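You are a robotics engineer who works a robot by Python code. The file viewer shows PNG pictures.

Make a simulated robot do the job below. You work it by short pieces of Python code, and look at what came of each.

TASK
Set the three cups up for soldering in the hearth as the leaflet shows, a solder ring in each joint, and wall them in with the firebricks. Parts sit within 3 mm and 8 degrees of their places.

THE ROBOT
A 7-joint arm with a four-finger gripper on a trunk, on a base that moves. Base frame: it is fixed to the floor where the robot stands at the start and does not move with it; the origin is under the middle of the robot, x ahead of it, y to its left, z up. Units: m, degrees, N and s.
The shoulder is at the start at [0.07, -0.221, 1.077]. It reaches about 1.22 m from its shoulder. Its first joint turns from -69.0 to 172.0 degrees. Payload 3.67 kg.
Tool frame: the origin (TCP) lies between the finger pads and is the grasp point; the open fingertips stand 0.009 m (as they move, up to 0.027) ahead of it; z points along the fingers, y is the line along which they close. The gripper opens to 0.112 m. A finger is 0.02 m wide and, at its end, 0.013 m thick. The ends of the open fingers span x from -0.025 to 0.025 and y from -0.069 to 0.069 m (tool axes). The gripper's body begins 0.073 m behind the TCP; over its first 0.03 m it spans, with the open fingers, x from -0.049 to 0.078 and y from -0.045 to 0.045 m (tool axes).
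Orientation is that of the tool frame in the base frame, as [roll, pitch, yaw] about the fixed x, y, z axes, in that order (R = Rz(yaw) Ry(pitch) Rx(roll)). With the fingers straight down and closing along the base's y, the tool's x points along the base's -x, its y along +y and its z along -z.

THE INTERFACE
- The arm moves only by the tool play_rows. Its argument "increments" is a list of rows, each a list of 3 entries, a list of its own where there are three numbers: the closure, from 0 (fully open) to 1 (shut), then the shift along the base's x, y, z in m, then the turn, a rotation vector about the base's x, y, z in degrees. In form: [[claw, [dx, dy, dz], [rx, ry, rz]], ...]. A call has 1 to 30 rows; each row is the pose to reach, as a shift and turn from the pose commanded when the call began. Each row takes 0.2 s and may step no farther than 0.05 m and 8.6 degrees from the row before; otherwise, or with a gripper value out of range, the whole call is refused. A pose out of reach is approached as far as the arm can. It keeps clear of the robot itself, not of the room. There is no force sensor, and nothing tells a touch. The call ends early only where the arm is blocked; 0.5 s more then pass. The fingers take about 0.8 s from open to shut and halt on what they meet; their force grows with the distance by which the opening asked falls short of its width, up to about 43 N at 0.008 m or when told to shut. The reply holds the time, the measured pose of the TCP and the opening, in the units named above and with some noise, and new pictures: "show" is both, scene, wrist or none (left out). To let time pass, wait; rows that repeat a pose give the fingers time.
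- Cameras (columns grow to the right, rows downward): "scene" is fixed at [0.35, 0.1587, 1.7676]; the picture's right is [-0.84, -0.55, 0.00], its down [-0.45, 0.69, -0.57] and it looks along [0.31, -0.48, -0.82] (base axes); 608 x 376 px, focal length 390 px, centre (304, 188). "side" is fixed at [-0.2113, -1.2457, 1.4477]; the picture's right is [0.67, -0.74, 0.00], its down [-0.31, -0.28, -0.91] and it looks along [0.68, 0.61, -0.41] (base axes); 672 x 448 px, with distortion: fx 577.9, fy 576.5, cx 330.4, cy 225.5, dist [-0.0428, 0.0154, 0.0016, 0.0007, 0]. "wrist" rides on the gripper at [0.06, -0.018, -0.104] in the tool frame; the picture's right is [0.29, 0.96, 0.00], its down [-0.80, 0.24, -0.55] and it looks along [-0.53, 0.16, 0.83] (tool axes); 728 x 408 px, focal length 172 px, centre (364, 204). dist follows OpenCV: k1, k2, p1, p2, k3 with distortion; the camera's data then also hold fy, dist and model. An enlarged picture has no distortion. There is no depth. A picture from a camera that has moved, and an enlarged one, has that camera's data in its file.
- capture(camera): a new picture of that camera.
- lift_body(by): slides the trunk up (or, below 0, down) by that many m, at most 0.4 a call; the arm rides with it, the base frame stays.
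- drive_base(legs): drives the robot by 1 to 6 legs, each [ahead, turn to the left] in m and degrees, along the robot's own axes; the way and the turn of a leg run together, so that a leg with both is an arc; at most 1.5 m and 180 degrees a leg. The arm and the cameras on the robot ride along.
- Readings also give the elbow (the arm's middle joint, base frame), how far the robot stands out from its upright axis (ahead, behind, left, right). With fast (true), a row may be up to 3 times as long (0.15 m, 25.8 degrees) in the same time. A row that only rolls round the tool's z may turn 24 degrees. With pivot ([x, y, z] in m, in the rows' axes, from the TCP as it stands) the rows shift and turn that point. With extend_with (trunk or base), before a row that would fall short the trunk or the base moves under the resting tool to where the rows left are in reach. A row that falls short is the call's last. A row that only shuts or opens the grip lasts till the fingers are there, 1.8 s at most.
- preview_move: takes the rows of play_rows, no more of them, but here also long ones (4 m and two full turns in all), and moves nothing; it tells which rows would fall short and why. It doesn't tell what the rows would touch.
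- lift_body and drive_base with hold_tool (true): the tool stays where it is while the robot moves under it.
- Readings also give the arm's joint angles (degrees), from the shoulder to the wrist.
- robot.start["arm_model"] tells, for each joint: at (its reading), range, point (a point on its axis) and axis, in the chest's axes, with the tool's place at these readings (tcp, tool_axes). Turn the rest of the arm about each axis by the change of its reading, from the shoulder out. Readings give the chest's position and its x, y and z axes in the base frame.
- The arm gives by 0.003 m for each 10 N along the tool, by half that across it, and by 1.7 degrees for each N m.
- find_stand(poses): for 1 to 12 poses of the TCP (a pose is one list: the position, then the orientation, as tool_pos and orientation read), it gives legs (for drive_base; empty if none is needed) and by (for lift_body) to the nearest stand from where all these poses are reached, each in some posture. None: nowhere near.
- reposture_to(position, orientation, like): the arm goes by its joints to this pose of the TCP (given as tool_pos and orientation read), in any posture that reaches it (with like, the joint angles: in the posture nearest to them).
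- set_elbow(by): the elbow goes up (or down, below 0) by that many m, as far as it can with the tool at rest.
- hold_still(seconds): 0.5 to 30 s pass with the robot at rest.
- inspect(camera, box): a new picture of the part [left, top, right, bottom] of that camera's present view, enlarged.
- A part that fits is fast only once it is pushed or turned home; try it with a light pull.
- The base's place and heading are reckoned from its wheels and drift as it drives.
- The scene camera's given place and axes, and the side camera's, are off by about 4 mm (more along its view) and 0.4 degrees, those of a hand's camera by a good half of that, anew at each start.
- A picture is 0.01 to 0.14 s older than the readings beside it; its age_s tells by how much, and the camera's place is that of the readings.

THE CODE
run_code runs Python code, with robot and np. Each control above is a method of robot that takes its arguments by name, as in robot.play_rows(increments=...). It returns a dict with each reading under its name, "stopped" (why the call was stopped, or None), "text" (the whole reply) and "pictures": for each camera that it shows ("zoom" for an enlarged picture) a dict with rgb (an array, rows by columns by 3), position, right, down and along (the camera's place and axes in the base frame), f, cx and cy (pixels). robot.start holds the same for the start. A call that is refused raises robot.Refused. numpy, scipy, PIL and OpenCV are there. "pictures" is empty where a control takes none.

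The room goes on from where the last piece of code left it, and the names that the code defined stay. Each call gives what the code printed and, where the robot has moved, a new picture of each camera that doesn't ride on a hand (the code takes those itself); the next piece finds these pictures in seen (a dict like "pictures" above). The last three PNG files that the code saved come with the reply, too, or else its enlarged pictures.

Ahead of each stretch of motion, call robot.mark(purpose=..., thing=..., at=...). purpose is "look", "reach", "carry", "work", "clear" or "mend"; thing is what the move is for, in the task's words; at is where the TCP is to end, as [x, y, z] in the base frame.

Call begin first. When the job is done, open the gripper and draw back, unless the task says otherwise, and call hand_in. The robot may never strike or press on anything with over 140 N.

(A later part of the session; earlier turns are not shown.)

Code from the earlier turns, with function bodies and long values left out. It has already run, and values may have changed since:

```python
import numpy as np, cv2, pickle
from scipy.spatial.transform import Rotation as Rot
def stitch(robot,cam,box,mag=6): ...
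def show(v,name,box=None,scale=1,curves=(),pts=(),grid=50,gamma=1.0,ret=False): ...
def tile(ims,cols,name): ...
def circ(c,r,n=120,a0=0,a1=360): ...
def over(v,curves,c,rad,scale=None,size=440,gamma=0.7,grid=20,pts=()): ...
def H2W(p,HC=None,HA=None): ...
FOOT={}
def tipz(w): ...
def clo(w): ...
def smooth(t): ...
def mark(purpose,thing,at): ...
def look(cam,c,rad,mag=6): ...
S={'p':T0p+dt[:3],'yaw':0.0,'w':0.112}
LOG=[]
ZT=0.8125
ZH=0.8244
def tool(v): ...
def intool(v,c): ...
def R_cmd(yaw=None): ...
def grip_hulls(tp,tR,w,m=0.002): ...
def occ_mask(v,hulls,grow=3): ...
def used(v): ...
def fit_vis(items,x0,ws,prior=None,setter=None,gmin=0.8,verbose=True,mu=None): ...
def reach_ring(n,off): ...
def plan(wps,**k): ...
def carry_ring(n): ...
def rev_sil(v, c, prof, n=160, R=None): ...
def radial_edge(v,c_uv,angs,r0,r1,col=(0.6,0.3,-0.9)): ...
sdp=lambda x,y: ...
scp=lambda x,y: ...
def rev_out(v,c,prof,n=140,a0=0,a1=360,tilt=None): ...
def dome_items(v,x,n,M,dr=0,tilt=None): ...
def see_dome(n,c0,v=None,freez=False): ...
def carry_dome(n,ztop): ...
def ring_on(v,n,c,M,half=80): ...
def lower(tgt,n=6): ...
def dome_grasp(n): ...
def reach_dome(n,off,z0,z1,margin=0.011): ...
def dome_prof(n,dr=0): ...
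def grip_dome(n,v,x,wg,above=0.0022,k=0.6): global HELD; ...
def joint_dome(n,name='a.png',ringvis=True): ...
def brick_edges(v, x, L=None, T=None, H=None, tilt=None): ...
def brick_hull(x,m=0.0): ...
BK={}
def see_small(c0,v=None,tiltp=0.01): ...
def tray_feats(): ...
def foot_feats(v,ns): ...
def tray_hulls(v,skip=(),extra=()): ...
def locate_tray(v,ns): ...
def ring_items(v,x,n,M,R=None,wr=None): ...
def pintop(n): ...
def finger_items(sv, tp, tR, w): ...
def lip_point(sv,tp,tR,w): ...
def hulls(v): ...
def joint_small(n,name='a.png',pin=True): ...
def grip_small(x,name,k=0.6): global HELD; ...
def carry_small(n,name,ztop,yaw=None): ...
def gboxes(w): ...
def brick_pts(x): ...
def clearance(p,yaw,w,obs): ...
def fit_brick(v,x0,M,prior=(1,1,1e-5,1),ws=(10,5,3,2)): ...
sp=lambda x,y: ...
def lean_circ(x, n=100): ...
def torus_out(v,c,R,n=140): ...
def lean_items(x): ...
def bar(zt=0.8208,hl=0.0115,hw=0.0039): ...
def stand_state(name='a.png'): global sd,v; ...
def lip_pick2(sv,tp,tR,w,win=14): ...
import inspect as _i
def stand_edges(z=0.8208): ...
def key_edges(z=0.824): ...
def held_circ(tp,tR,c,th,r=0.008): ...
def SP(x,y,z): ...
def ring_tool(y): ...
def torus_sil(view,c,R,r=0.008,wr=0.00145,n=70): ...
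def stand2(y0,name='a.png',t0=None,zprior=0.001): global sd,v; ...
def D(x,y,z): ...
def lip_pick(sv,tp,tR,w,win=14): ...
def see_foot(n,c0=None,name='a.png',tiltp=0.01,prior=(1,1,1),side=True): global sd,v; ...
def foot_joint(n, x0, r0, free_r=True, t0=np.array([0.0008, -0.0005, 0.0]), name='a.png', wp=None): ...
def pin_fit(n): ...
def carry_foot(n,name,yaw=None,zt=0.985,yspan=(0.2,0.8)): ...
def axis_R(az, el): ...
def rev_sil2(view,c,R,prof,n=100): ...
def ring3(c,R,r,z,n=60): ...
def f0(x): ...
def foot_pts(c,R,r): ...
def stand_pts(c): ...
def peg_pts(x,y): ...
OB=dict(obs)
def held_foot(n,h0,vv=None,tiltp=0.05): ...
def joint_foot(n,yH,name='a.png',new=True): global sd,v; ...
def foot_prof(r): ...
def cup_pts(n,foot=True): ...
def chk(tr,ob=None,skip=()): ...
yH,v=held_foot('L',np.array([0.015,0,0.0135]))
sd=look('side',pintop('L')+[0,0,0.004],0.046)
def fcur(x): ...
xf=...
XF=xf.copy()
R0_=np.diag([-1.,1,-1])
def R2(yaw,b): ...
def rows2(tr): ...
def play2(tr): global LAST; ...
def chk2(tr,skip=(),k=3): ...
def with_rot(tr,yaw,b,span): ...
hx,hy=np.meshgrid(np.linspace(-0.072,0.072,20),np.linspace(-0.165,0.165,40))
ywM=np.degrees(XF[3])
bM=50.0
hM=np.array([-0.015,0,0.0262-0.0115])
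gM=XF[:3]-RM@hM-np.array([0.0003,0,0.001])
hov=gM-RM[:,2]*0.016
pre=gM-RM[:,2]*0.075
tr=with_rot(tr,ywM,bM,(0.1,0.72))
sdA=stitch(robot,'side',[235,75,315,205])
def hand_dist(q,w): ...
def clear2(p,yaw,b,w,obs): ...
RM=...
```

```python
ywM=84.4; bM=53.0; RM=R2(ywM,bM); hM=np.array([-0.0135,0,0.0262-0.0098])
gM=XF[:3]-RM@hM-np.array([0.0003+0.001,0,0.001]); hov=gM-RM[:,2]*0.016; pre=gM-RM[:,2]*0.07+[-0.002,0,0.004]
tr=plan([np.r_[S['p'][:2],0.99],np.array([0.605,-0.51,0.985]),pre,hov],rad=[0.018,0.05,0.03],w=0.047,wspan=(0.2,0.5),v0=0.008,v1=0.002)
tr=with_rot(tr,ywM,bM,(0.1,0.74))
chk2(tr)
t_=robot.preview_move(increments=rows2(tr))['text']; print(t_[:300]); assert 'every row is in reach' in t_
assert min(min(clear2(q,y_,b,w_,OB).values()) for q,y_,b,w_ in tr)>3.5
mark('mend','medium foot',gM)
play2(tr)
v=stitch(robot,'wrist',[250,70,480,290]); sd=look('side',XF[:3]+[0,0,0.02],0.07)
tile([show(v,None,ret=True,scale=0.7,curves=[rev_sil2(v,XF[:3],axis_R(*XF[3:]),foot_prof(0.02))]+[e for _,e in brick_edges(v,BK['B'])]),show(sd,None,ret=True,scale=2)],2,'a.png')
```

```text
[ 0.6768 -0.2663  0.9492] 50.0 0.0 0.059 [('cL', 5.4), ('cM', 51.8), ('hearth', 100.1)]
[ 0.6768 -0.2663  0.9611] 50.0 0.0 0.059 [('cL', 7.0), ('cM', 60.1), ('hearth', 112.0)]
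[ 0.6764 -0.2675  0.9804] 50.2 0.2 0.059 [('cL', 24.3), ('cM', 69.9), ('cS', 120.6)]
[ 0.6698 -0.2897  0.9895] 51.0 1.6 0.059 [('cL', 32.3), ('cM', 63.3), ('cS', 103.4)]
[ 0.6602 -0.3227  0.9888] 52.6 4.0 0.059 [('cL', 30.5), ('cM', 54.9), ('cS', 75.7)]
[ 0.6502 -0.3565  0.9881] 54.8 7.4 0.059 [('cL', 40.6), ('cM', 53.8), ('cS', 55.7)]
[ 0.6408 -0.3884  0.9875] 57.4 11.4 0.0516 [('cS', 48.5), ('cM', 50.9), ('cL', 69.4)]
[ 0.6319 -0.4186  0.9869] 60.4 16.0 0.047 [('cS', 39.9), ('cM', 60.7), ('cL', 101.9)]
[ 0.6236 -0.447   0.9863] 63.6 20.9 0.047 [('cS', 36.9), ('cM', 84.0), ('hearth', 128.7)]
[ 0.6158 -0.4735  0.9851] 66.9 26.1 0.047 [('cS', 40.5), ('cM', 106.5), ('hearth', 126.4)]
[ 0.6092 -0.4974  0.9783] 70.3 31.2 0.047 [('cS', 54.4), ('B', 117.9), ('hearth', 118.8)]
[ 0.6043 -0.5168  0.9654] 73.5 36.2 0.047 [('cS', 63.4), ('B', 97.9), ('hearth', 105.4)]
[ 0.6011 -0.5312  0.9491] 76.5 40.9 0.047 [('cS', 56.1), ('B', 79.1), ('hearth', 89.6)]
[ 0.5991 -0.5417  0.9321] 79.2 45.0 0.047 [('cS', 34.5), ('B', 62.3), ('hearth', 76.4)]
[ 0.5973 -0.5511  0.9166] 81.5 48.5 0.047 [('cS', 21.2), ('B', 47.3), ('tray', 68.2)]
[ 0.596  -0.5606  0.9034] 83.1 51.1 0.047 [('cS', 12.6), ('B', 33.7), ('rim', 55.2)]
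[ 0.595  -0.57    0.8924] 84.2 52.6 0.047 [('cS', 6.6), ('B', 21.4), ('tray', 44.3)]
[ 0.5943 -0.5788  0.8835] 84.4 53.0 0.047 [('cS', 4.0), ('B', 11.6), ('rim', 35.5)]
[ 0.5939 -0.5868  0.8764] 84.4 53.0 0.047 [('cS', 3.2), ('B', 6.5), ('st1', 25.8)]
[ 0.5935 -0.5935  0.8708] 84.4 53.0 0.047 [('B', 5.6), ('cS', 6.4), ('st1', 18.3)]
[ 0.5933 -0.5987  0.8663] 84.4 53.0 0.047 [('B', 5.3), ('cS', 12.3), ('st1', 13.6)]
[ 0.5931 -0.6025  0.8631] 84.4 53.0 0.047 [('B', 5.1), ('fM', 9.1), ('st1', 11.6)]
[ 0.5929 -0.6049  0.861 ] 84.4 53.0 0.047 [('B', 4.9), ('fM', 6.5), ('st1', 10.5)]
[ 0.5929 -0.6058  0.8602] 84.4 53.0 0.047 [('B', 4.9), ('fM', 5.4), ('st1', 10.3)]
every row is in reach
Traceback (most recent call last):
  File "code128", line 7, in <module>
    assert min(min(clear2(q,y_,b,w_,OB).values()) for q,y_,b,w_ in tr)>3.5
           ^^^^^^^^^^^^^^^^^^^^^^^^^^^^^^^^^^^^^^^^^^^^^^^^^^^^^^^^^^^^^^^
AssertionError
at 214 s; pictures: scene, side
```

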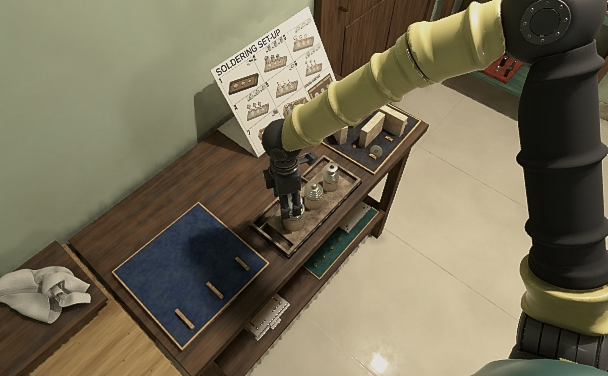

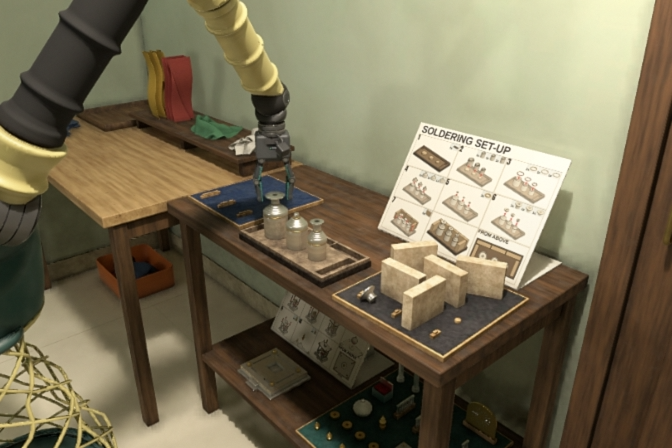

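```python
hdir=np.array([np.cos(np.radians(ywM)),np.sin(np.radians(ywM)),0])
hov=gM+0.005*hdir+[0,0,0.018]; pre=gM+0.018*hdir+[-0.003,0,0.075]
tr=plan([np.r_[S['p'][:2],0.99],np.r_[(gM+0.05*hdir)[:2]+[-0.003,0],0.98],pre,hov],rad=[0.018,0.05,0.02],w=0.047,wspan=(0.2,0.5),v0=0.008,v1=0.002)
tr=with_rot(tr,ywM,bM,(0.15,0.85))
chk2(tr)
t_=robot.preview_move(increments=rows2(tr))['text']; print(t_[:300])
```

```text
[ 0.6768 -0.2663  0.9494] 50.0 0.0 0.059 [('cL', 5.4), ('cM', 52.0), ('hearth', 100.3)]
[ 0.6768 -0.2663  0.9619] 50.0 0.0 0.059 [('cL', 7.6), ('cM', 60.7), ('hearth', 112.8)]
[ 0.6762 -0.2683  0.9821] 50.0 0.0 0.059 [('cL', 25.9), ('cM', 70.4), ('cS', 120.4)]
[ 0.6694 -0.2931  0.9891] 50.1 0.1 0.059 [('cL', 32.5), ('cM', 60.9), ('cS', 100.0)]
[ 0.6598 -0.328   0.988 ] 50.7 1.0 0.059 [('cL', 30.9), ('cM', 52.7), ('cS', 70.5)]
[ 0.6499 -0.3637  0.9868] 51.9 2.9 0.059 [('cL', 42.4), ('cS', 50.1), ('cM', 54.2)]
[ 0.6406 -0.3975  0.9857] 53.7 5.6 0.0516 [('cS', 44.7), ('cM', 49.7), ('cL', 71.6)]
[ 0.6319 -0.4295  0.9846] 55.8 9.0 0.047 [('cS', 39.1), ('cM', 62.1), ('cL', 105.1)]
[ 0.6236 -0.4595  0.9836] 58.4 12.9 0.047 [('cS', 37.0), ('cM', 86.6), ('hearth', 128.4)]
[ 0.6159 -0.4875  0.9827] 61.2 17.2 0.047 [('cS', 47.6), ('cM', 109.9), ('B', 122.6)]
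[ 0.6087 -0.5137  0.9818] 64.1 21.8 0.047 [('cS', 68.5), ('B', 104.9), ('A', 114.4)]
[ 0.6021 -0.5379  0.98  ] 67.2 26.5 0.047 [('cS', 91.1), ('B', 92.2), ('A', 103.8)]
[ 0.5967 -0.5596  0.9741] 70.3 31.2 0.047 [('B', 77.8), ('A', 93.4), ('cS', 102.1)]
[ 0.5931 -0.5769  0.9628] 73.2 35.8 0.047 [('B', 59.0), ('A', 81.8), ('cS', 93.0)]
[ 0.5916 -0.588   0.9472] 76.0 40.1 0.047 [('B', 40.3), ('A', 72.8), ('fM', 76.9)]
[ 0.5909 -0.5962  0.9321] 78.6 44.0 0.047 [('B', 24.4), ('fM', 59.2), ('A', 68.1)]
[ 0.5908 -0.6018  0.918 ] 80.7 47.4 0.047 [('B', 12.5), ('fM', 44.2), ('cS', 58.5)]
[ 0.591  -0.6053  0.9052] 82.5 50.1 0.047 [('B', 7.8), ('fM', 32.2), ('cS', 44.8)]
[ 0.5913 -0.6077  0.8943] 83.7 52.0 0.047 [('B', 6.6), ('fM', 22.8), ('cS', 33.0)]
[ 0.5916 -0.6098  0.8853] 84.3 52.9 0.047 [('B', 5.7), ('fM', 15.9), ('cS', 26.5)]
[ 0.5918 -0.6114  0.8782] 84.4 53.0 0.047 [('B', 5.3), ('fM', 10.8), ('st1', 23.8)]
[ 0.592  -0.6126  0.8731] 84.4 53.0 0.047 [('B', 5.0), ('fM', 7.3), ('st1', 19.6)]
[ 0.5921 -0.6133  0.8699] 84.4 53.0 0.047 [('B', 4.8), ('fM', 5.3), ('st1', 17.2)]
[ 0.5921 -0.6136  0.8686] 84.4 53.0 0.047 [('fM', 4.5), ('B', 4.8), ('st1', 16.4)]
every row is in reach
at 214 s; pictures: scene, side
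```

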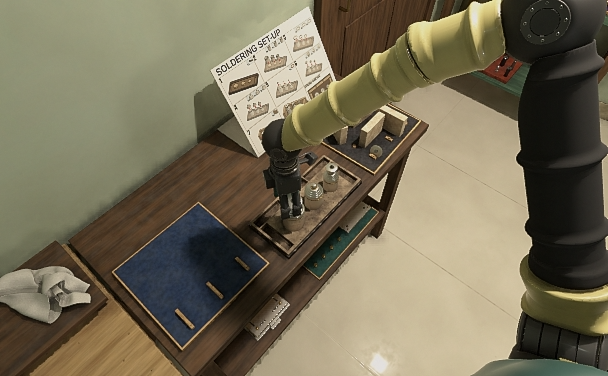

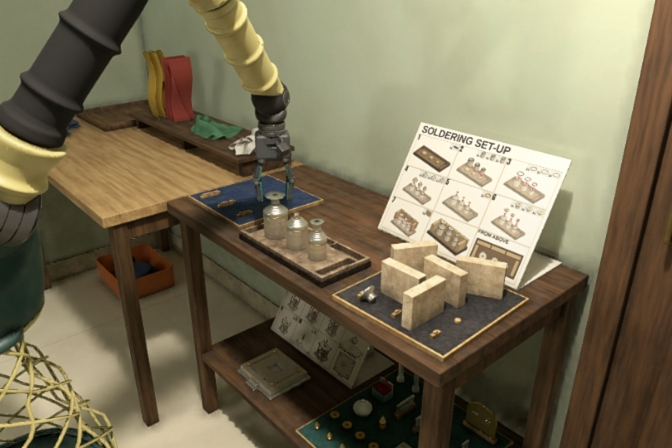

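```python
hov=gM+0.005*hdir+[-0.0005,0,0.019]; pre=gM+0.018*hdir+[-0.011,0,0.075]
tr=plan([np.r_[S['p'][:2],0.99],np.r_[(gM+0.05*hdir)[:2]+[-0.011,0],0.98],pre,hov],rad=[0.018,0.05,0.02],w=0.047,wspan=(0.2,0.5),v0=0.008,v1=0.002)
tr=with_rot(tr,ywM,bM,(0.15,0.85))
chk2(tr[-9:])
t_=robot.preview_move(increments=rows2(tr))['text']; assert 'every row is in reach' in t_
assert min(min(clear2(q,y_,b,w_,OB).values()) for q,y_,b,w_ in tr)>4
mark('mend','medium foot',gM)
play2(tr)
v=stitch(robot,'wrist',[250,70,480,290]); sd=look('side',XF[:3]+[0,0,0.02],0.07)
tile([show(v,None,ret=True,scale=0.7,curves=[rev_sil2(v,XF[:3],axis_R(*XF[3:]),foot_prof(0.02))]+[e for _,e in brick_edges(v,BK['B'])]),show(sd,None,ret=True,scale=2)],2,'a.png')
```

```text
[ 0.5832 -0.5959  0.9327] 78.6 44.0 0.047 [('B', 28.2), ('fM', 58.1), ('cS', 72.9)]
[ 0.584  -0.6016  0.9186] 80.7 47.4 0.047 [('B', 17.8), ('fM', 43.0), ('st1', 59.1)]
[ 0.5856 -0.6052  0.9059] 82.5 50.1 0.047 [('B', 13.0), ('fM', 31.1), ('cS', 45.7)]
[ 0.5874 -0.6077  0.8951] 83.7 52.0 0.047 [('B', 10.5), ('fM', 22.1), ('cS', 33.8)]
[ 0.5889 -0.6098  0.8861] 84.3 52.9 0.047 [('B', 8.4), ('fM', 15.4), ('cS', 27.1)]
[ 0.5901 -0.6114  0.8791] 84.4 53.0 0.047 [('B', 7.1), ('fM', 10.6), ('st1', 24.1)]
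[ 0.5909 -0.6126  0.874 ] 84.4 53.0 0.047 [('B', 6.1), ('fM', 7.3), ('st1', 19.9)]
[ 0.5914 -0.6133  0.8709] 84.4 53.0 0.047 [('fM', 5.3), ('B', 5.5), ('st1', 17.7)]
[ 0.5916 -0.6136  0.8696] 84.4 53.0 0.047 [('fM', 4.7), ('B', 5.3), ('st1', 16.9)]
t 218.6 rows 24 cmd [ 0.5916 -0.6136  0.8696] yaw 84.4 b 53.0 w 0.0470 | meas-cmd mm [ 1.5 -1.2  1.1] rot err [ 0.2  0.  -0.1] w 0.0469 J [138.5, 9.3, -20.0, 116.9, -85.9, -44.2, -27.3] elbow [0.4331, -0.3169, 1.4374]
at 219 s; pictures: scene, side, a.png
```

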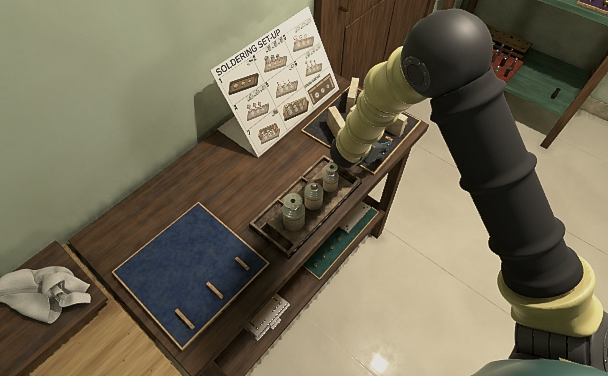

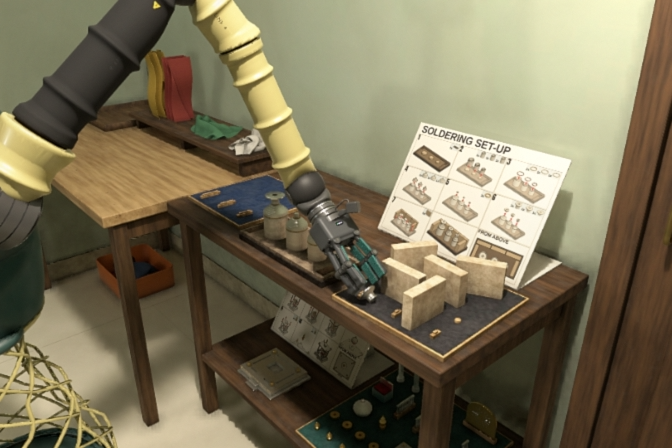

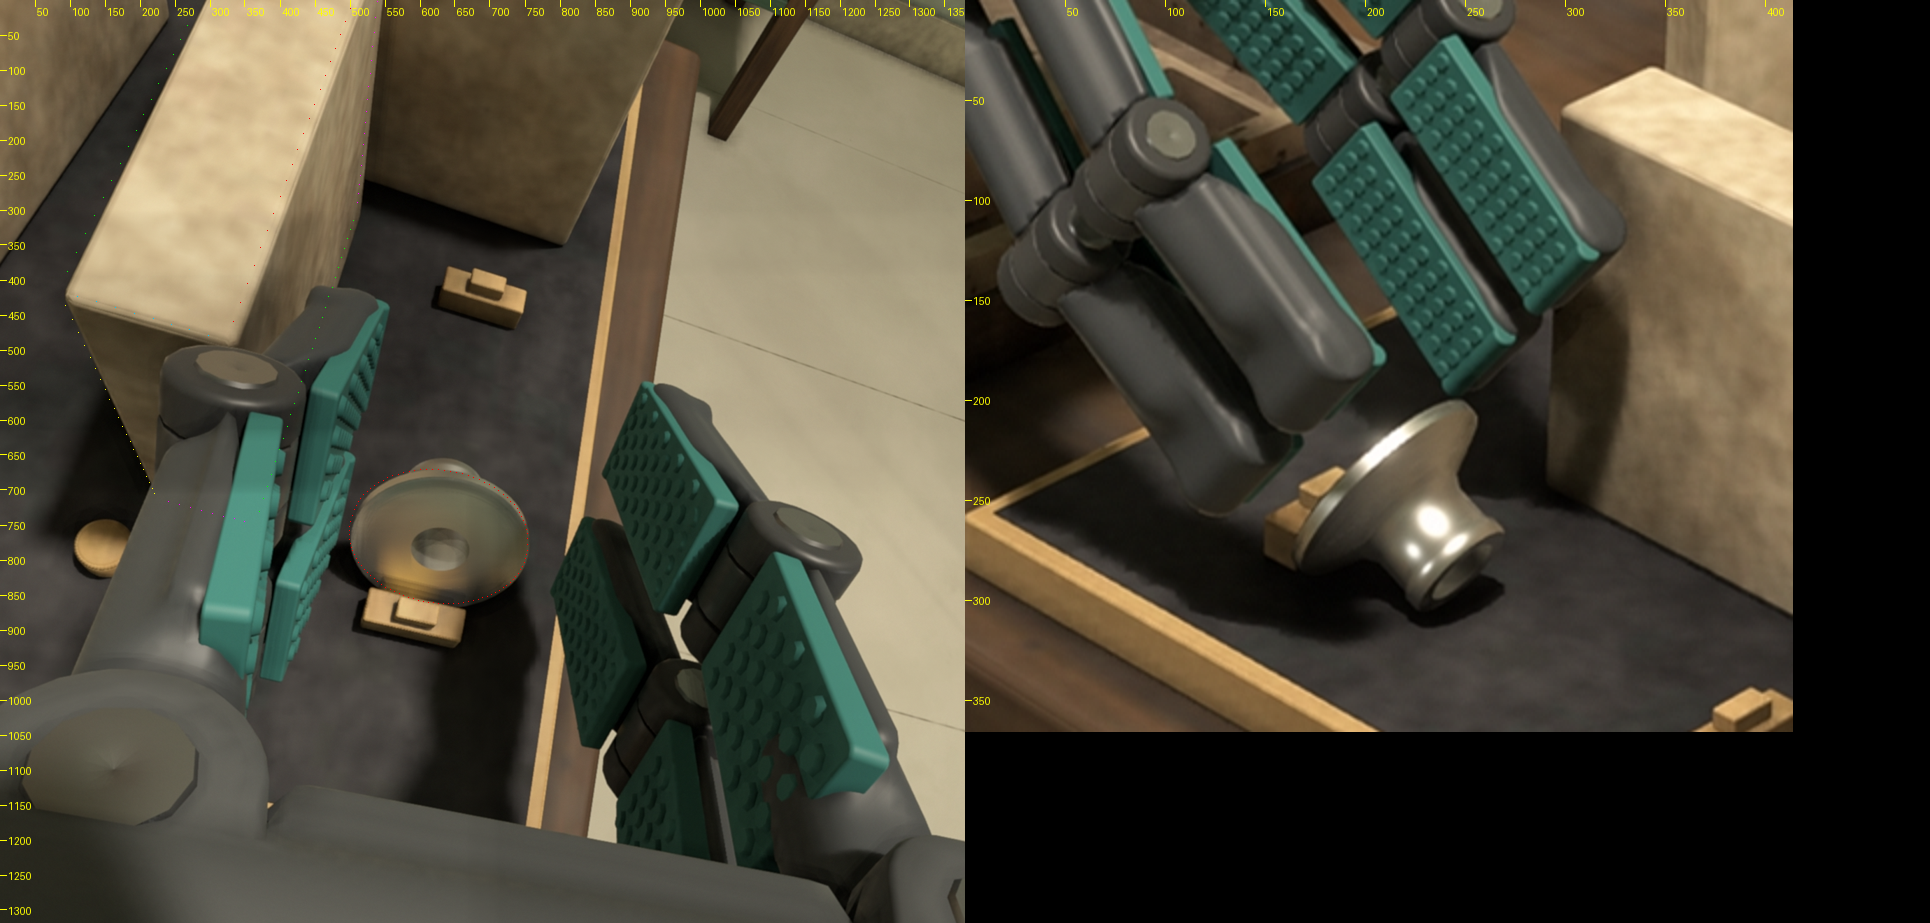

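```python
def foot_in_tool(c0,R0f,n='M',name='a.png',tiltp=0.02,vv=None,rng=0.003):
    global v
    v=stitch(robot,'wrist',[280,100,450,280]) if vv is None else vv
    f=FOOT[n]; tp,tR=tool(v); M=occ_mask(v,grip_hulls(tp,tR,LAST['gripper_width'],0.0003),2)
    def pose(y): return c0+y[:3], R0f@Rot.from_rotvec([y[3],y[4],0]).as_matrix()
    def it(y):
        c,R=pose(y); return [(v,ring3(c,R,f[4],0,50),'edge',M),(v,rev_sil2(v,c,R,[(r,z-0.0005) for r,z in foot_prof(f[3])],140),'edge',M)]
    y=np.zeros(5)
    y=fit_vis(it,y,(8,5,3,2),prior=[rng,rng,rng,tiltp,tiltp],gmin=0.4); c,R=pose(y)
    print('foot in tool',intool(v,c),'up axis in tool',(R[:,2]@tR).round(3),'tool-cmd',((tp-y[:3]-S['p'])*1000).round(1))
    return c,R
c,R=foot_in_tool(XF[:3],axis_R(*XF[3:]))
tp,tR=tool(v); dT=XF[:3]-c; tpw=tp+dT
lp=lip_point(sd,tpw,tR,LAST['gripper_width'])
Fp=[tpw+tR@np.array([a,s_*(0.0469/2+0.0007),tipz(0.047)-0.0011]) for a in (-0.0246,-0.0054,0.0054,0.0246) for s_ in (-1,1)]
tile([over(v,used(v),c,0.04,size=800,gamma=0.7),show(sd,None,ret=True,scale=2.4,pts=Fp,curves=[rev_sil2(sd,XF[:3],axis_R(*XF[3:]),foot_prof(0.02))])],2,'a.png')
print(hM, clear2(tpw,ywM,bM,0.047,{k:OB[k] for k in ('B','cS','fM')}))
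```

```text
fit [-0.0006  0.001   0.0001 -0.0442 -0.0633] mad 0.26 n 161
foot in tool [-0.0256 -0.0015  0.0322] up axis in tool [-0.167  0.045 -0.985] tool-cmd [0.4 0.3 1.3]
[-0.0135  0.      0.0164] {'B': 4.9, 'cS': 26.3, 'fM': 5.7, 'tray': 22.8}
at 219 s; pictures: a.png
```

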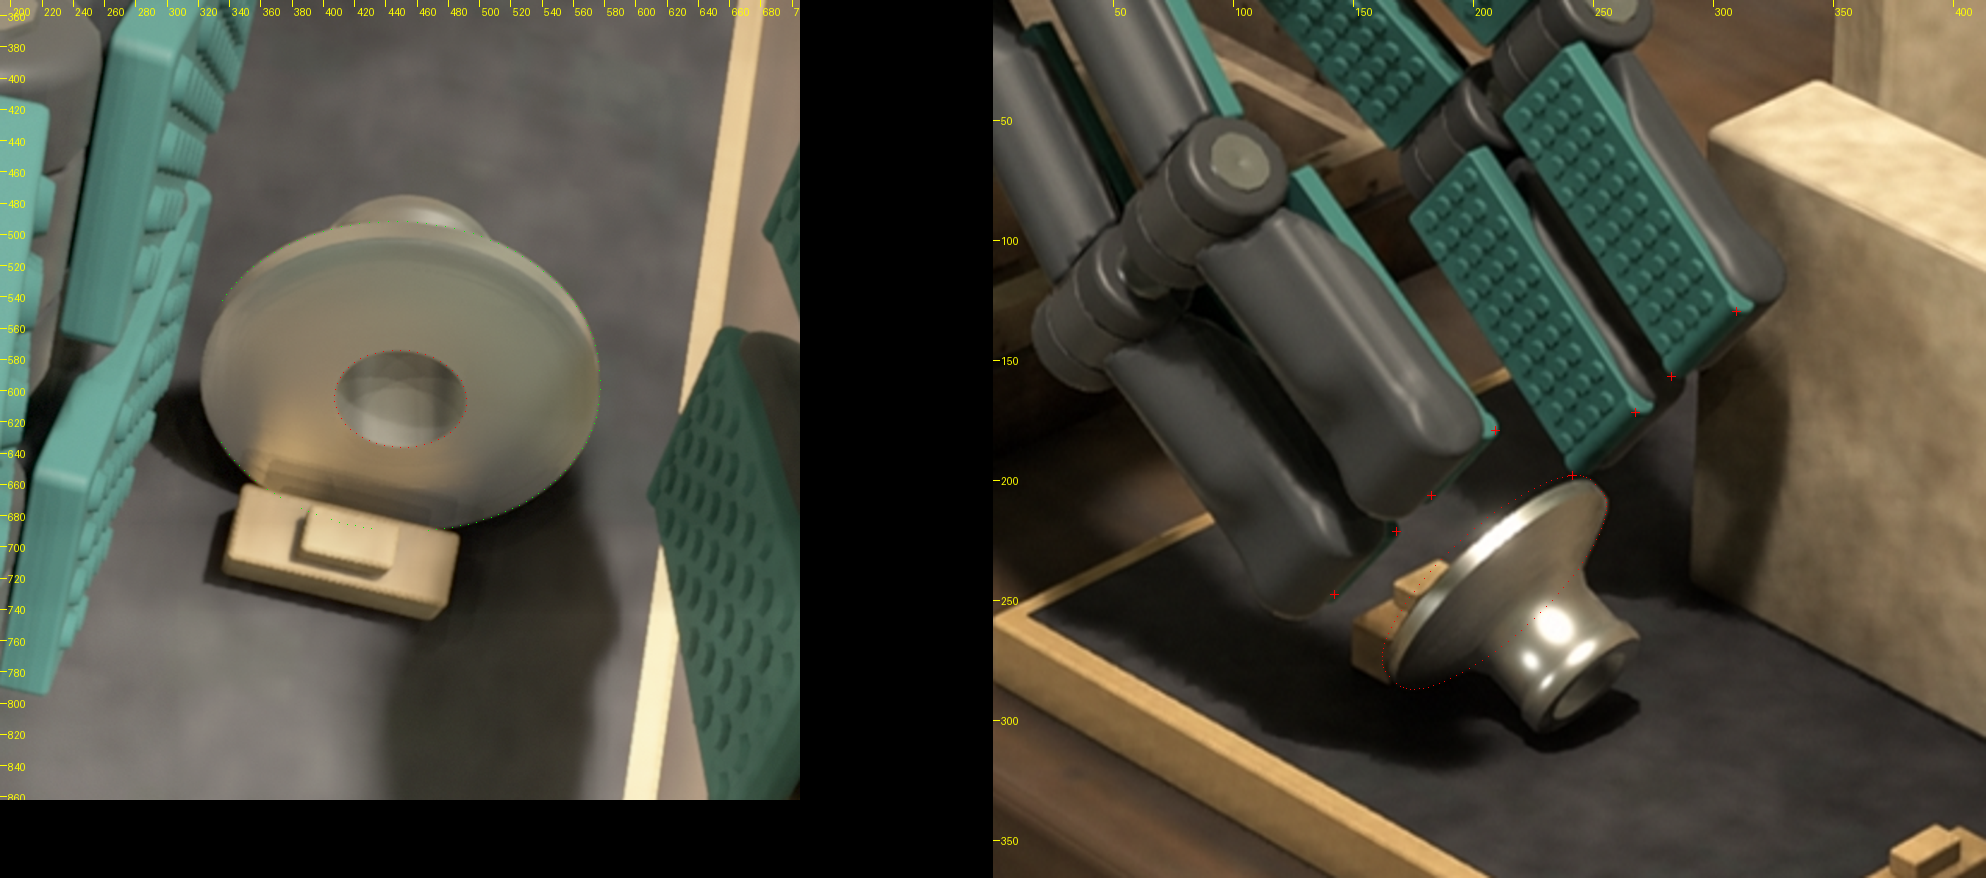

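```python
e=intool(v,c); d=R2(ywM,bM)@(e-np.array([-0.0135,-0.0008,0.0160])); tgt=S['p']+d; print(d,tgt,gM)
print(clear2(tpw+d,ywM,bM,0.047,{k:OB[k] for k in ('B','cS','fM','st1')}))
mark('mend','medium foot',tgt)
p0=S['p'].copy()
play2([(p0+d*a,ywM,bM,0.047) for a in (0.12,0.4,0.72,0.93,1.0)])
c,R=foot_in_tool(XF[:3],axis_R(*XF[3:]),tiltp=0.005)
sd=look('side',XF[:3]+[0,0,0.02],0.07)
tile([over(v,used(v),c,0.04,size=800,gamma=0.7),show(sd,None,ret=True,scale=2.4,curves=[rev_sil2(sd,XF[:3],axis_R(*XF[3:]),foot_prof(0.02))])],2,'a.png')
```

```text
[ 0.0002 -0.0057 -0.0194] [ 0.5918 -0.6193  0.8502] [ 0.5916 -0.6186  0.8506]
{'B': 2.6, 'cS': 20.5, 'fM': 2.8, 'st1': 10.3, 'tray': 3.4}
t 219.9 rows 5 cmd [ 0.5918 -0.6193  0.8502] yaw 84.4 b 53.0 w 0.0470 | meas-cmd mm [ 1.6  0.3 -1. ] rot err [ 0.2  0.  -0.2] w 0.0469 J [136.2, 9.9, -20.1, 116.2, -87.5, -43.6, -25.0] elbow [0.4471, -0.3235, 1.4196]
fit [-0.001  -0.0002 -0.0004 -0.0039 -0.0125] mad 0.61 n 154
foot in tool [-0.013  -0.0006  0.0156] up axis in tool [-0.215  0.004 -0.976] tool-cmd [0.6 0.4 0.6]
at 220 s; pictures: scene, side, a.png
```

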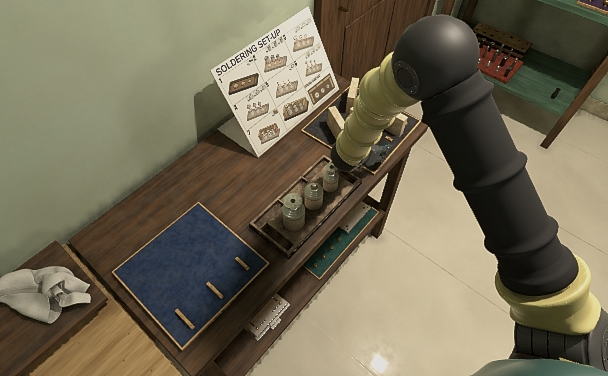

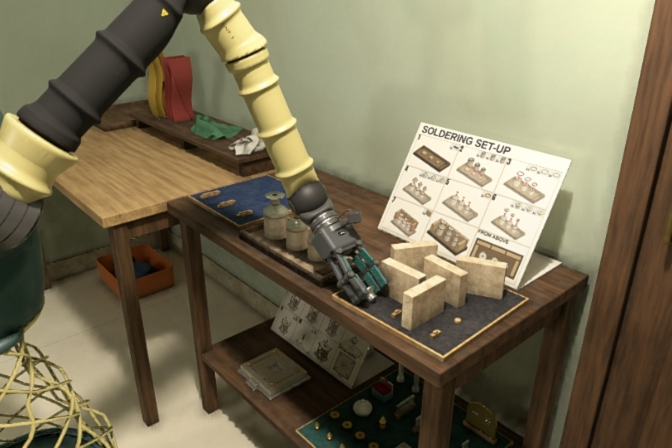

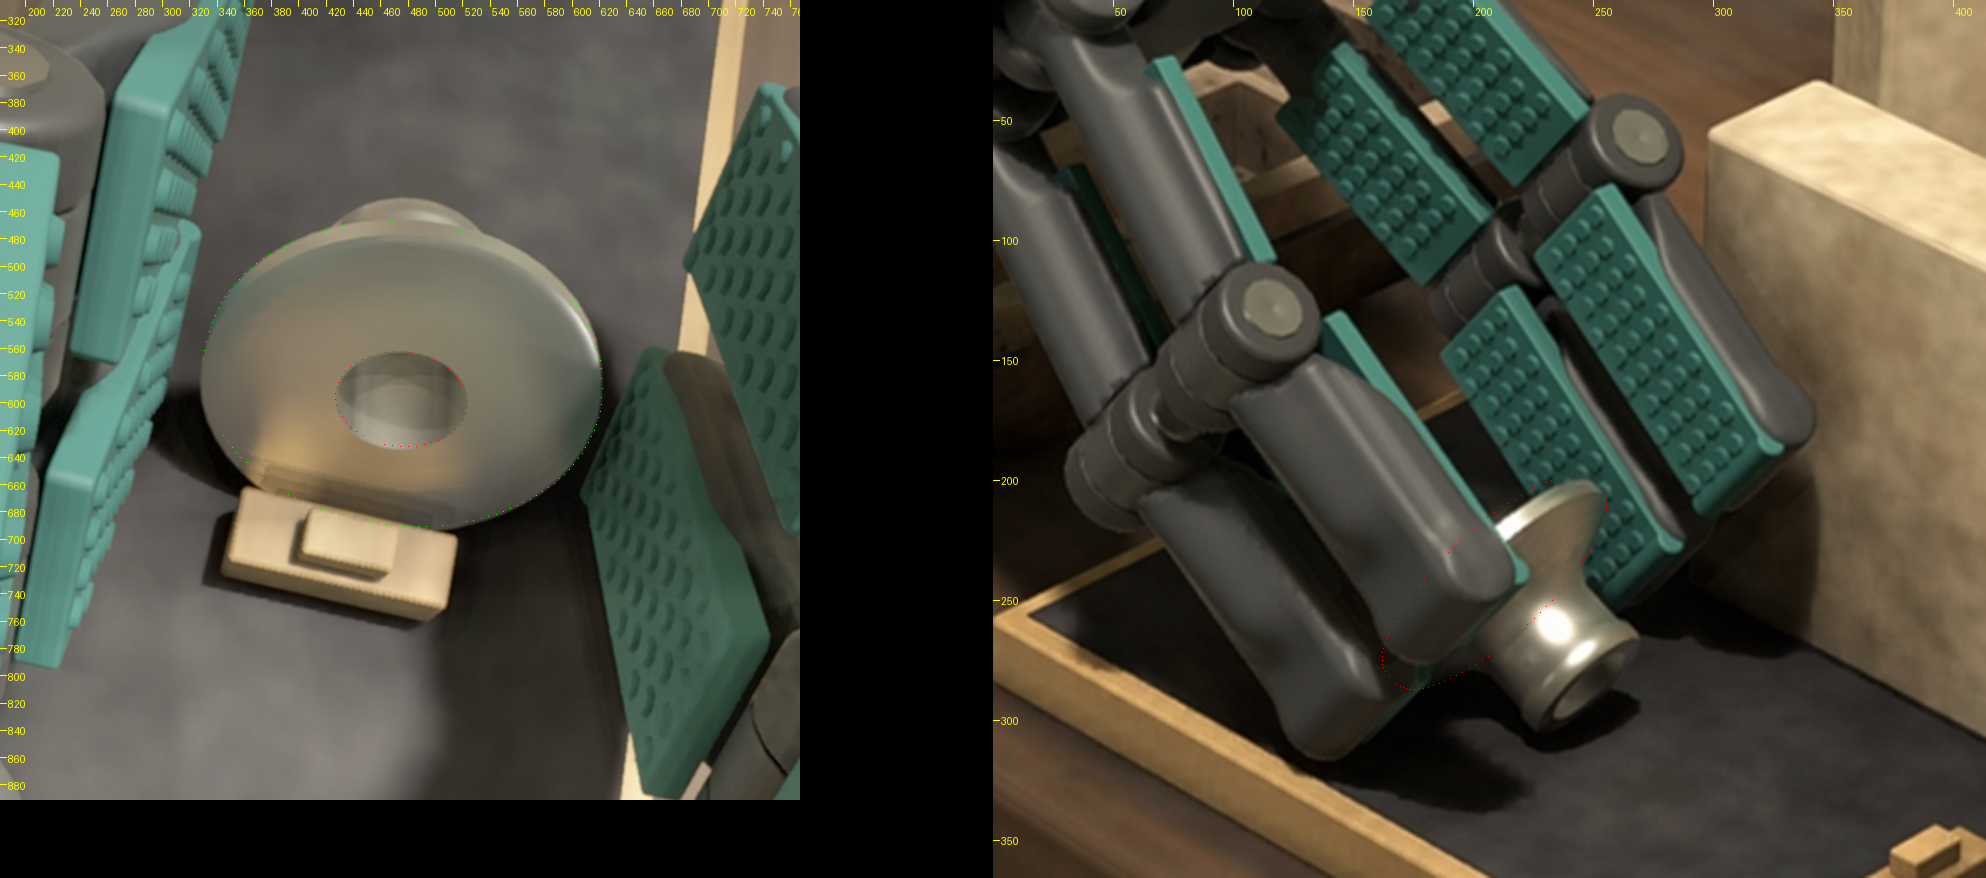

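```python
mark('mend','medium foot',S['p'])
play2([(S['p'].copy(),ywM,bM,0.032)])
FH=0.0212
STEM=[(0.0094,-0.012),(0.0094,-0.0168),(0.0100,-0.0182),(0.0100,-0.0204),(0.0095,-0.0212)]
def foot_prof(r): return [(r-0.0002,0),(r,-0.0003),(r,-0.0025),(r-0.0003,-0.0028)]
def held_foot(n,h0,vv=None,tiltp=0.1):
    vv=stitch(robot,'wrist',[290,110,440,270]) if vv is None else vv
    f=FOOT[n]; tp,tR=tool(vv); gh=grip_hulls(tp,tR,LAST['gripper_width'],0.0003); M=occ_mask(vv,gh,2); Fl=np.diag([1.,-1,-1])
    def pose(y): return tp+tR@y[:3], tR@Rot.from_rotvec([y[3],y[4],0]).as_matrix()@Fl
    def it(y):
        c,R=pose(y); Mf=M|occ_mask(vv,[np.concatenate([ring3(c,R,f[3]+0.0003,z,40) for z in (0.0003,-0.003)])],3) if len(it.m)==0 else it.m[0]
        if len(it.m)==0: it.m.append(Mf)
        return [(vv,ring3(c,R,f[4],0,50),'edge',M),(vv,rev_sil2(vv,c,R,foot_prof(f[3]),140),'edge',M),(vv,rev_sil2(vv,c,R,STEM,90),'edge',Mf)]
    y=np.r_[h0[:3],0,0] if len(h0)==3 else np.array(h0)
    for ws in ((7,4),(3,2)):
        it.m=[]; y=fit_vis(it,y,ws,prior=[1,0.0005,1,tiltp,tiltp],verbose=False,gmin=0.4)
    print('held',y[:3].round(4),'tilt about tool x,y',np.degrees(y[3:]).round(1),'w',LAST['gripper_width'])
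    return y,vv
yH,v=held_foot('M',np.r_[-0.013,0,0.0156,0,np.radians(10)])
show(v,'a.png',curves=used(v),scale=1.3,box=(150,300,750,900),gamma=0.7)
```

```text
t 220.7 rows 1 cmd [ 0.5918 -0.6193  0.8502] yaw 84.4 b 53.0 w 0.0320 | meas-cmd mm [ 1.6  0.  -0.5] rot err [ 0.2 -0.  -0.1] w 0.0397 J [136.2, 9.9, -20.1, 116.2, -87.5, -43.6, -25.1] elbow [0.447, -0.3231, 1.4231]
held [-0.013  -0.0002  0.0153] tilt about tool x,y [ 2.9 10.1] w 0.0397
at 221 s; pictures: scene, side, a.png
```

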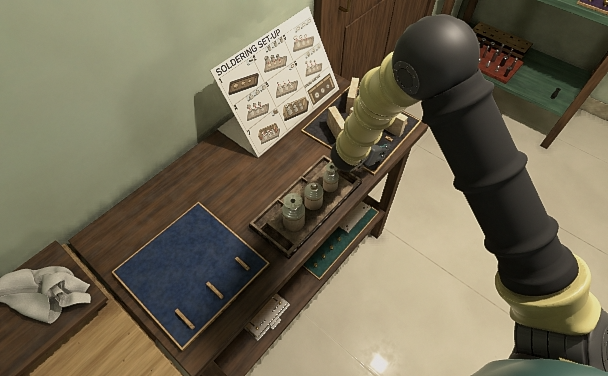

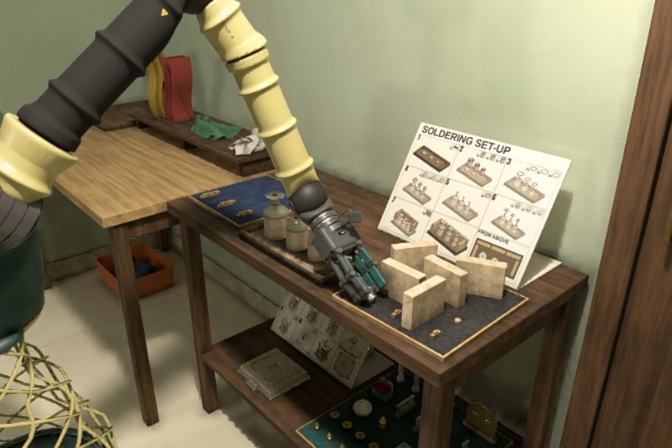

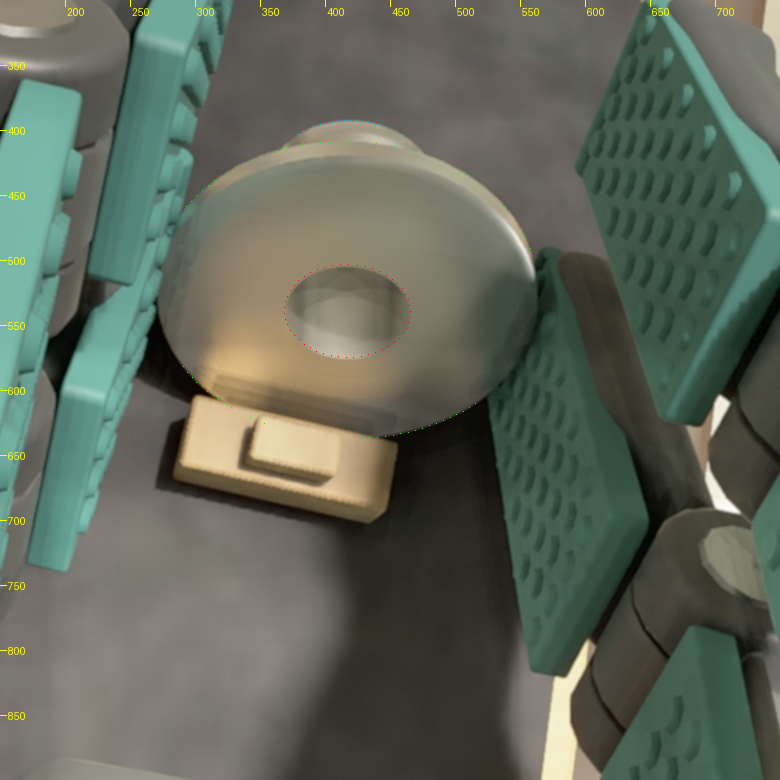

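```python
HELD=yH[:3].copy(); bP=-np.degrees(yH[4]); ywP=50.0; RP=R2(ywP,bP)
tgt=pintop('M')+[0,0,0.0035+FH]-RP@HELD-np.array([0.0003,0.0,0.0015])
p0=S['p'].copy()
tr=plan([p0+0.004*hdir+[-0.008,0,0.06],p0+0.03*hdir+[-0.008,0,0.128],np.r_[tgt[:2],0.985],tgt],rad=[0.02,0.04,0.02],v0=0.005,v1=0.002)
tr=with_rot(tr,ywP,bP,(0.10,0.80))
OB.pop('fM',None)
def held_clear(q,y_,b,keys):
    R=R2(y_,b); P=foot_pts(q+R@HELD,R@Rot.from_rotvec([yH[3],yH[4],0]).as_matrix()@np.diag([1.,-1,-1]),0.02)
    from scipy.spatial import cKDTree
    return {k:round(float(cKDTree(OB[k]).query(P)[0].min())*1000,1) for k in keys}
for q,y_,b,w_ in tr+[(tgt-[0,0,0.012],ywP,bP,0.051)]:
    cl=clear2(q,y_,b,max(w_,0.04),OB); ks=sorted(cl,key=cl.get)[:2]; hc=held_clear(q,y_,b,('st1','B','cS','cM','cL')); k2=min(hc,key=hc.get)
    print(q.round(4),round(y_,1),round(b,1),[(k,cl[k]) for k in ks],'foot:',k2,hc[k2])
print(robot.preview_move(increments=rows2(tr))['text'][:300])
```

```text
[ 0.5914 -0.6191  0.853 ] 84.4 53.0 [('tray', 4.7), ('rim', 4.8)] foot: st1 1.1
[ 0.5905 -0.6186  0.8608] 84.4 53.0 [('B', 7.5), ('st1', 10.9)] foot: st1 1.9
[ 0.5889 -0.6178  0.8733] 84.2 52.7 [('B', 11.2), ('st1', 19.7)] foot: st1 11.3
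[ 0.5866 -0.6166  0.8908] 83.3 51.0 [('B', 13.8), ('st1', 33.3)] foot: B 28.2
[ 0.5849 -0.6132  0.913 ] 81.8 48.3 [('B', 16.2), ('st1', 53.4)] foot: B 31.2
[ 0.5853 -0.6044  0.939 ] 79.8 44.5 [('B', 27.2), ('A', 77.1)] foot: B 44.7
[ 0.5879 -0.5883  0.9658] 77.3 40.0 [('B', 55.6), ('A', 86.6)] foot: B 62.1
[ 0.5944 -0.5615  0.9783] 74.5 34.9 [('B', 81.7), ('A', 99.1)] foot: B 82.4
[ 0.602  -0.5338  0.9799] 71.5 29.3 [('cS', 86.0), ('B', 96.5)] foot: cS 78.7
[ 0.6091 -0.5079  0.9808] 68.3 23.5 [('cS', 61.5), ('B', 110.1)] foot: cS 54.7
[ 0.6156 -0.4839  0.9815] 65.1 17.6 [('cS', 42.1), ('cM', 107.9)] foot: cS 39.4
[ 0.6217 -0.4619  0.9822] 62.0 11.9 [('cS', 35.2), ('cM', 88.4)] foot: cS 26.5
[ 0.6272 -0.4417  0.9828] 59.0 6.4 [('cS', 37.7), ('cM', 70.6)] foot: cS 26.6
[ 0.6322 -0.4234  0.9834] 56.3 1.5 [('cS', 40.5), ('cM', 57.3)] foot: cS 29.7
[ 0.6367 -0.407   0.9839] 54.0 -2.8 [('cS', 40.2), ('cM', 50.9)] foot: cS 34.8
[ 0.6406 -0.3925  0.9844] 52.1 -6.3 [('cS', 39.3), ('cM', 50.4)] foot: cM 37.7
[ 0.644  -0.3804  0.9818] 50.7 -8.7 [('cS', 36.1), ('cM', 48.0)] foot: cM 35.2
[ 0.6457 -0.3741  0.9732] 50.1 -10.0 [('cS', 29.1), ('cM', 39.9)] foot: cM 27.0
[ 0.646  -0.3731  0.9641] 50.0 -10.1 [('cS', 21.7), ('cM', 31.4)] foot: cM 18.2
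[ 0.646  -0.3731  0.957 ] 50.0 -10.1 [('cS', 16.4), ('cM', 25.3)] foot: cM 11.2
[ 0.646  -0.3731  0.9518] 50.0 -10.1 [('cS', 13.7), ('cM', 21.3)] foot: cM 6.3
[ 0.646  -0.3731  0.9486] 50.0 -10.1 [('cS', 12.7), ('cM', 19.0)] foot: cM 3.7
[ 0.646  -0.3731  0.9473] 50.0 -10.1 [('cS', 12.5), ('cM', 18.1)] foot: cM 3.0
[ 0.646  -0.3731  0.9353] 50.0 -10.1 [('cS', 9.8), ('cM', 17.9)] foot: cM 2.4
every row is in reach
at 221 s; pictures: scene, side
```

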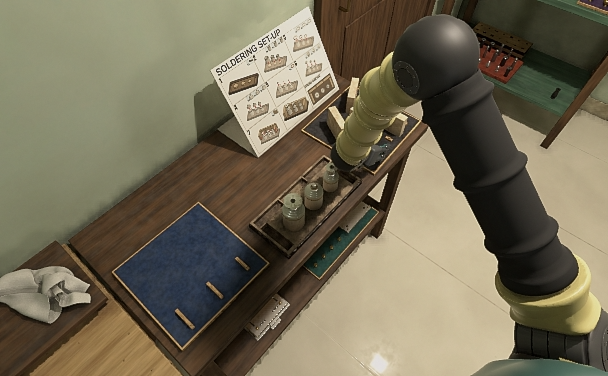

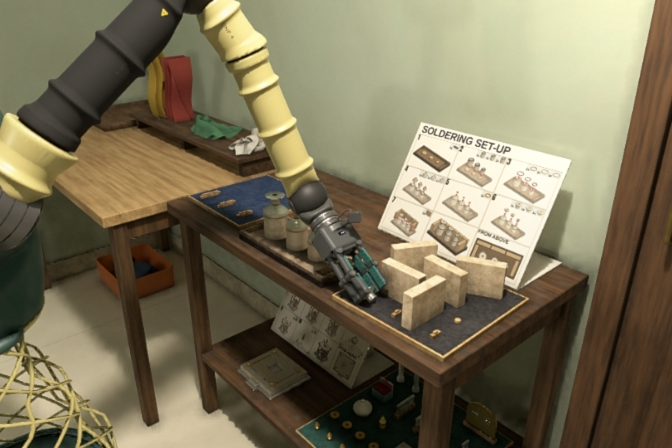

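```python
tr=plan([p0-0.003*hdir+[-0.008,0,0.06],p0+0.03*hdir+[-0.008,0,0.13],np.r_[tgt[:2],0.987],tgt],rad=[0.02,0.04,0.02],v0=0.005,v1=0.002)
tr=with_rot(tr,ywP,bP,(0.10,0.80))
print(min(clear2(q,y_,b,0.04,{k:OB[k] for k in ('B','cS','cM','cL')})[k] for q,y_,b,w_ in tr for k in ('B','cS','cM','cL')))
mark('carry','medium foot',tgt-[0,0,0.012])
play2(tr[:2])
y2,vv=held_foot('M',yH)
assert LAST['gripper_width']>0.038 and abs(y2[2]-HELD[2])<0.002 and abs(y2[4]-yH[4])<0.05
play2(tr[2:])
src=_i.getsource(joint_foot).replace("(v,circ(cb+[0,0,-0.0005],RD[n]+0.0002,120,*near_arc(v,cb,70)) if False else rev_out(v,cb-[0,0,0.0],dome_prof(n),8)[:3],Mf)","(v,rev_sil2(v,c,R,STEM,90),Mg|occ_mask(v,[fl],3) if False else Ml)").replace("; OK[3][:]=False","").replace("Sg=occ_mask(sd,gh,2)","Ml=Mg|occ_mask(v,[fl],3); Sg=occ_mask(sd,gh,2)").replace("x[6:]/0.04","(x[6:]-x0[6:])/0.04").replace("C_[:3],OK[:3]","C_[:4],OK[:4]")
exec(src)
yH,bot,Rf_=joint_foot('M',y2)
```

```text
5.4
t 221.6 rows 2 cmd [ 0.5904 -0.6198  0.8601] yaw 84.4 b 53.0 w 0.0320 | meas-cmd mm [ 1.7 -1.2 -0.2] rot err [ 0.3  0.  -0.1] w 0.0397 J [137.3, 9.8, -20.4, 116.5, -87.0, -43.5, -26.2] elbow [0.4437, -0.3222, 1.4259]
held [-0.013  -0.0002  0.0153] tilt about tool x,y [ 2.8 10.2] w 0.0397
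t 226.1 rows 22 cmd [ 0.646  -0.3731  0.9473] yaw 50.0 b -10.1 w 0.0320 | meas-cmd mm [ 2.2 -0.3  1.4] rot err [ 0.  -0.   0.2] w 0.0397 J [158.8, 32.1, -0.2, 116.7, -34.1, -38.8, -37.5] elbow [0.2678, -0.4968, 1.4736]
pin top - stem end mm [-1.56 -0.96 -3.39] pin axis - flange [-0.64 -1.68] tilt [-2.5  1.9] held [-0.0131 -0.0002  0.0158] tool-cmd [0.8 1.4 1.8] [45, 91, 74, 22, 40, 64, 48]
at 226 s; pictures: scene, side, a.png
```

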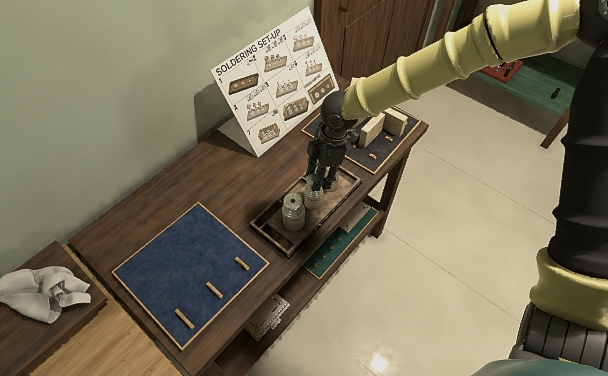

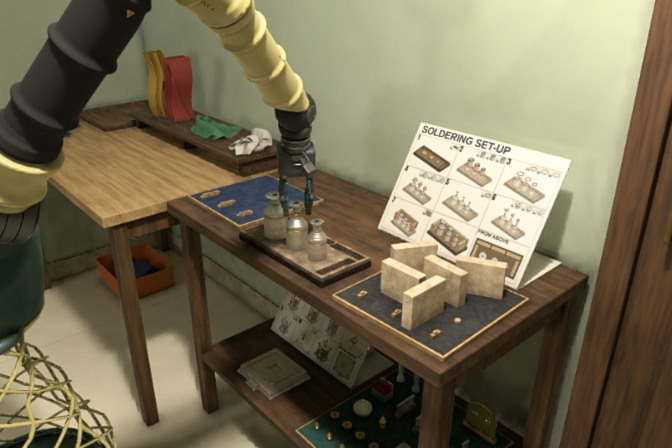

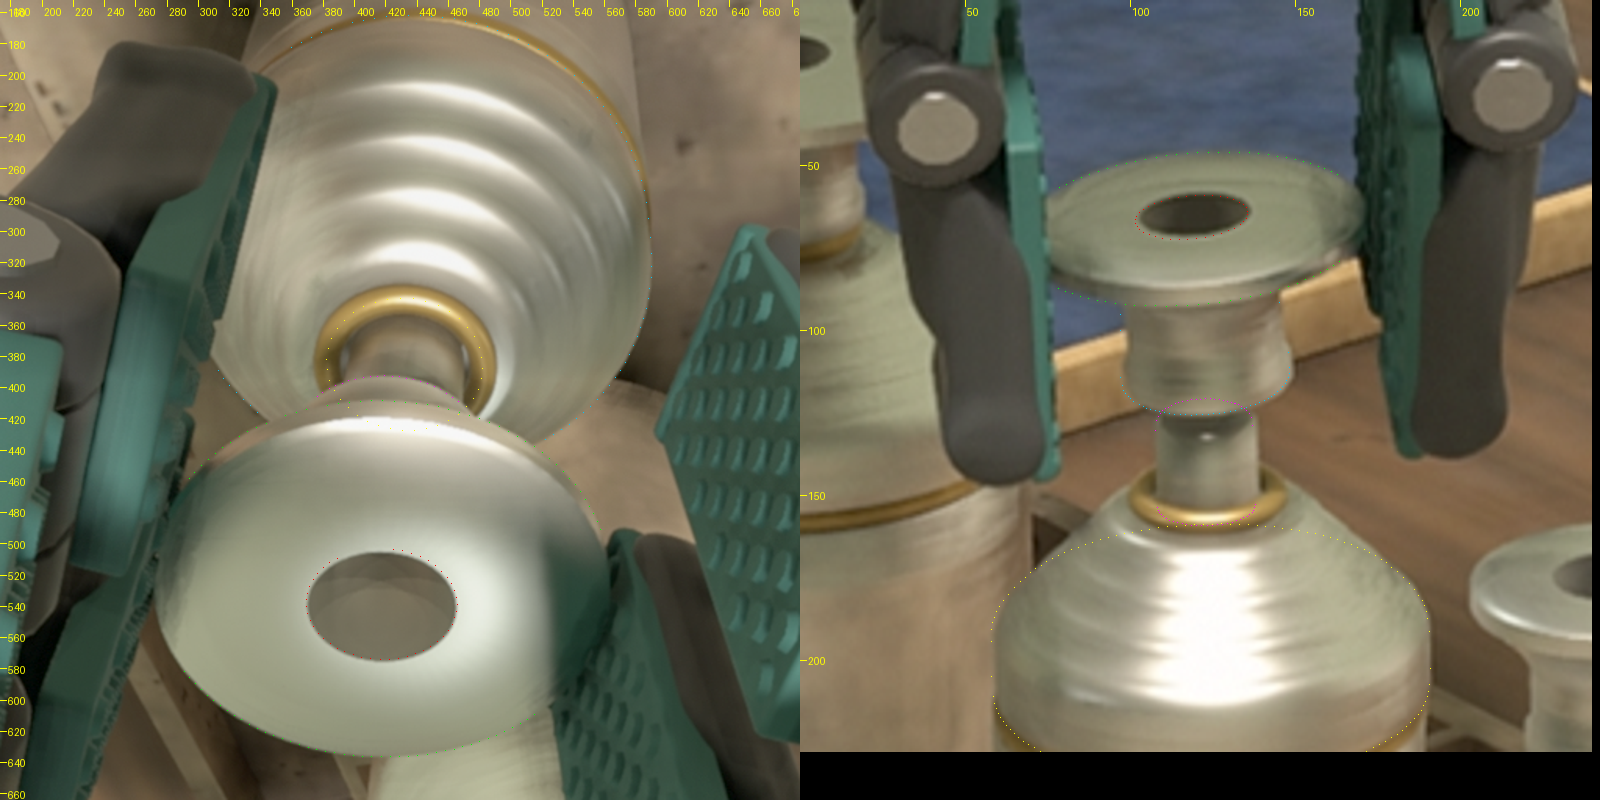

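```python
def lower2(tgt,n):
    p0=S['p'].copy(); t=np.arange(1,n+1)/n
    return play2([(np.r_[p0[:2]+(tgt[:2]-p0[:2])*min(1,a*2.5),p0[2]+(tgt[2]-p0[2])*smooth(a)],S['yaw'],S['b'],S['w']) for a in t])
tgt=S['p']+np.array([-0.0012,-0.0008,-0.0026])
mark('carry','medium foot',tgt-[0,0,0.009])
lower2(tgt,3)
yH,bot,Rf_=joint_foot('M',yH)
```

```text
t 227.3 rows 3 cmd [ 0.6448 -0.3739  0.9447] yaw 50.0 b -10.1 w 0.0320 | meas-cmd mm [ 0.9 -1.   0.6] rot err [ 0.  -0.   0.2] w 0.0397 J [158.6, 32.2, -0.5, 116.9, -34.3, -38.3, -37.5] elbow [0.2636, -0.4982, 1.4729]
pin top - stem end mm [0.52 0.62 0.45] pin axis - flange [ 1.43 -0.14] tilt [-2.5  2.1] held [-0.0131 -0.0002  0.0157] tool-cmd [-0.   0.7  0.5] [50, 92, 66, 24, 40, 62, 48]
at 227 s; pictures: scene, side, a.png
```

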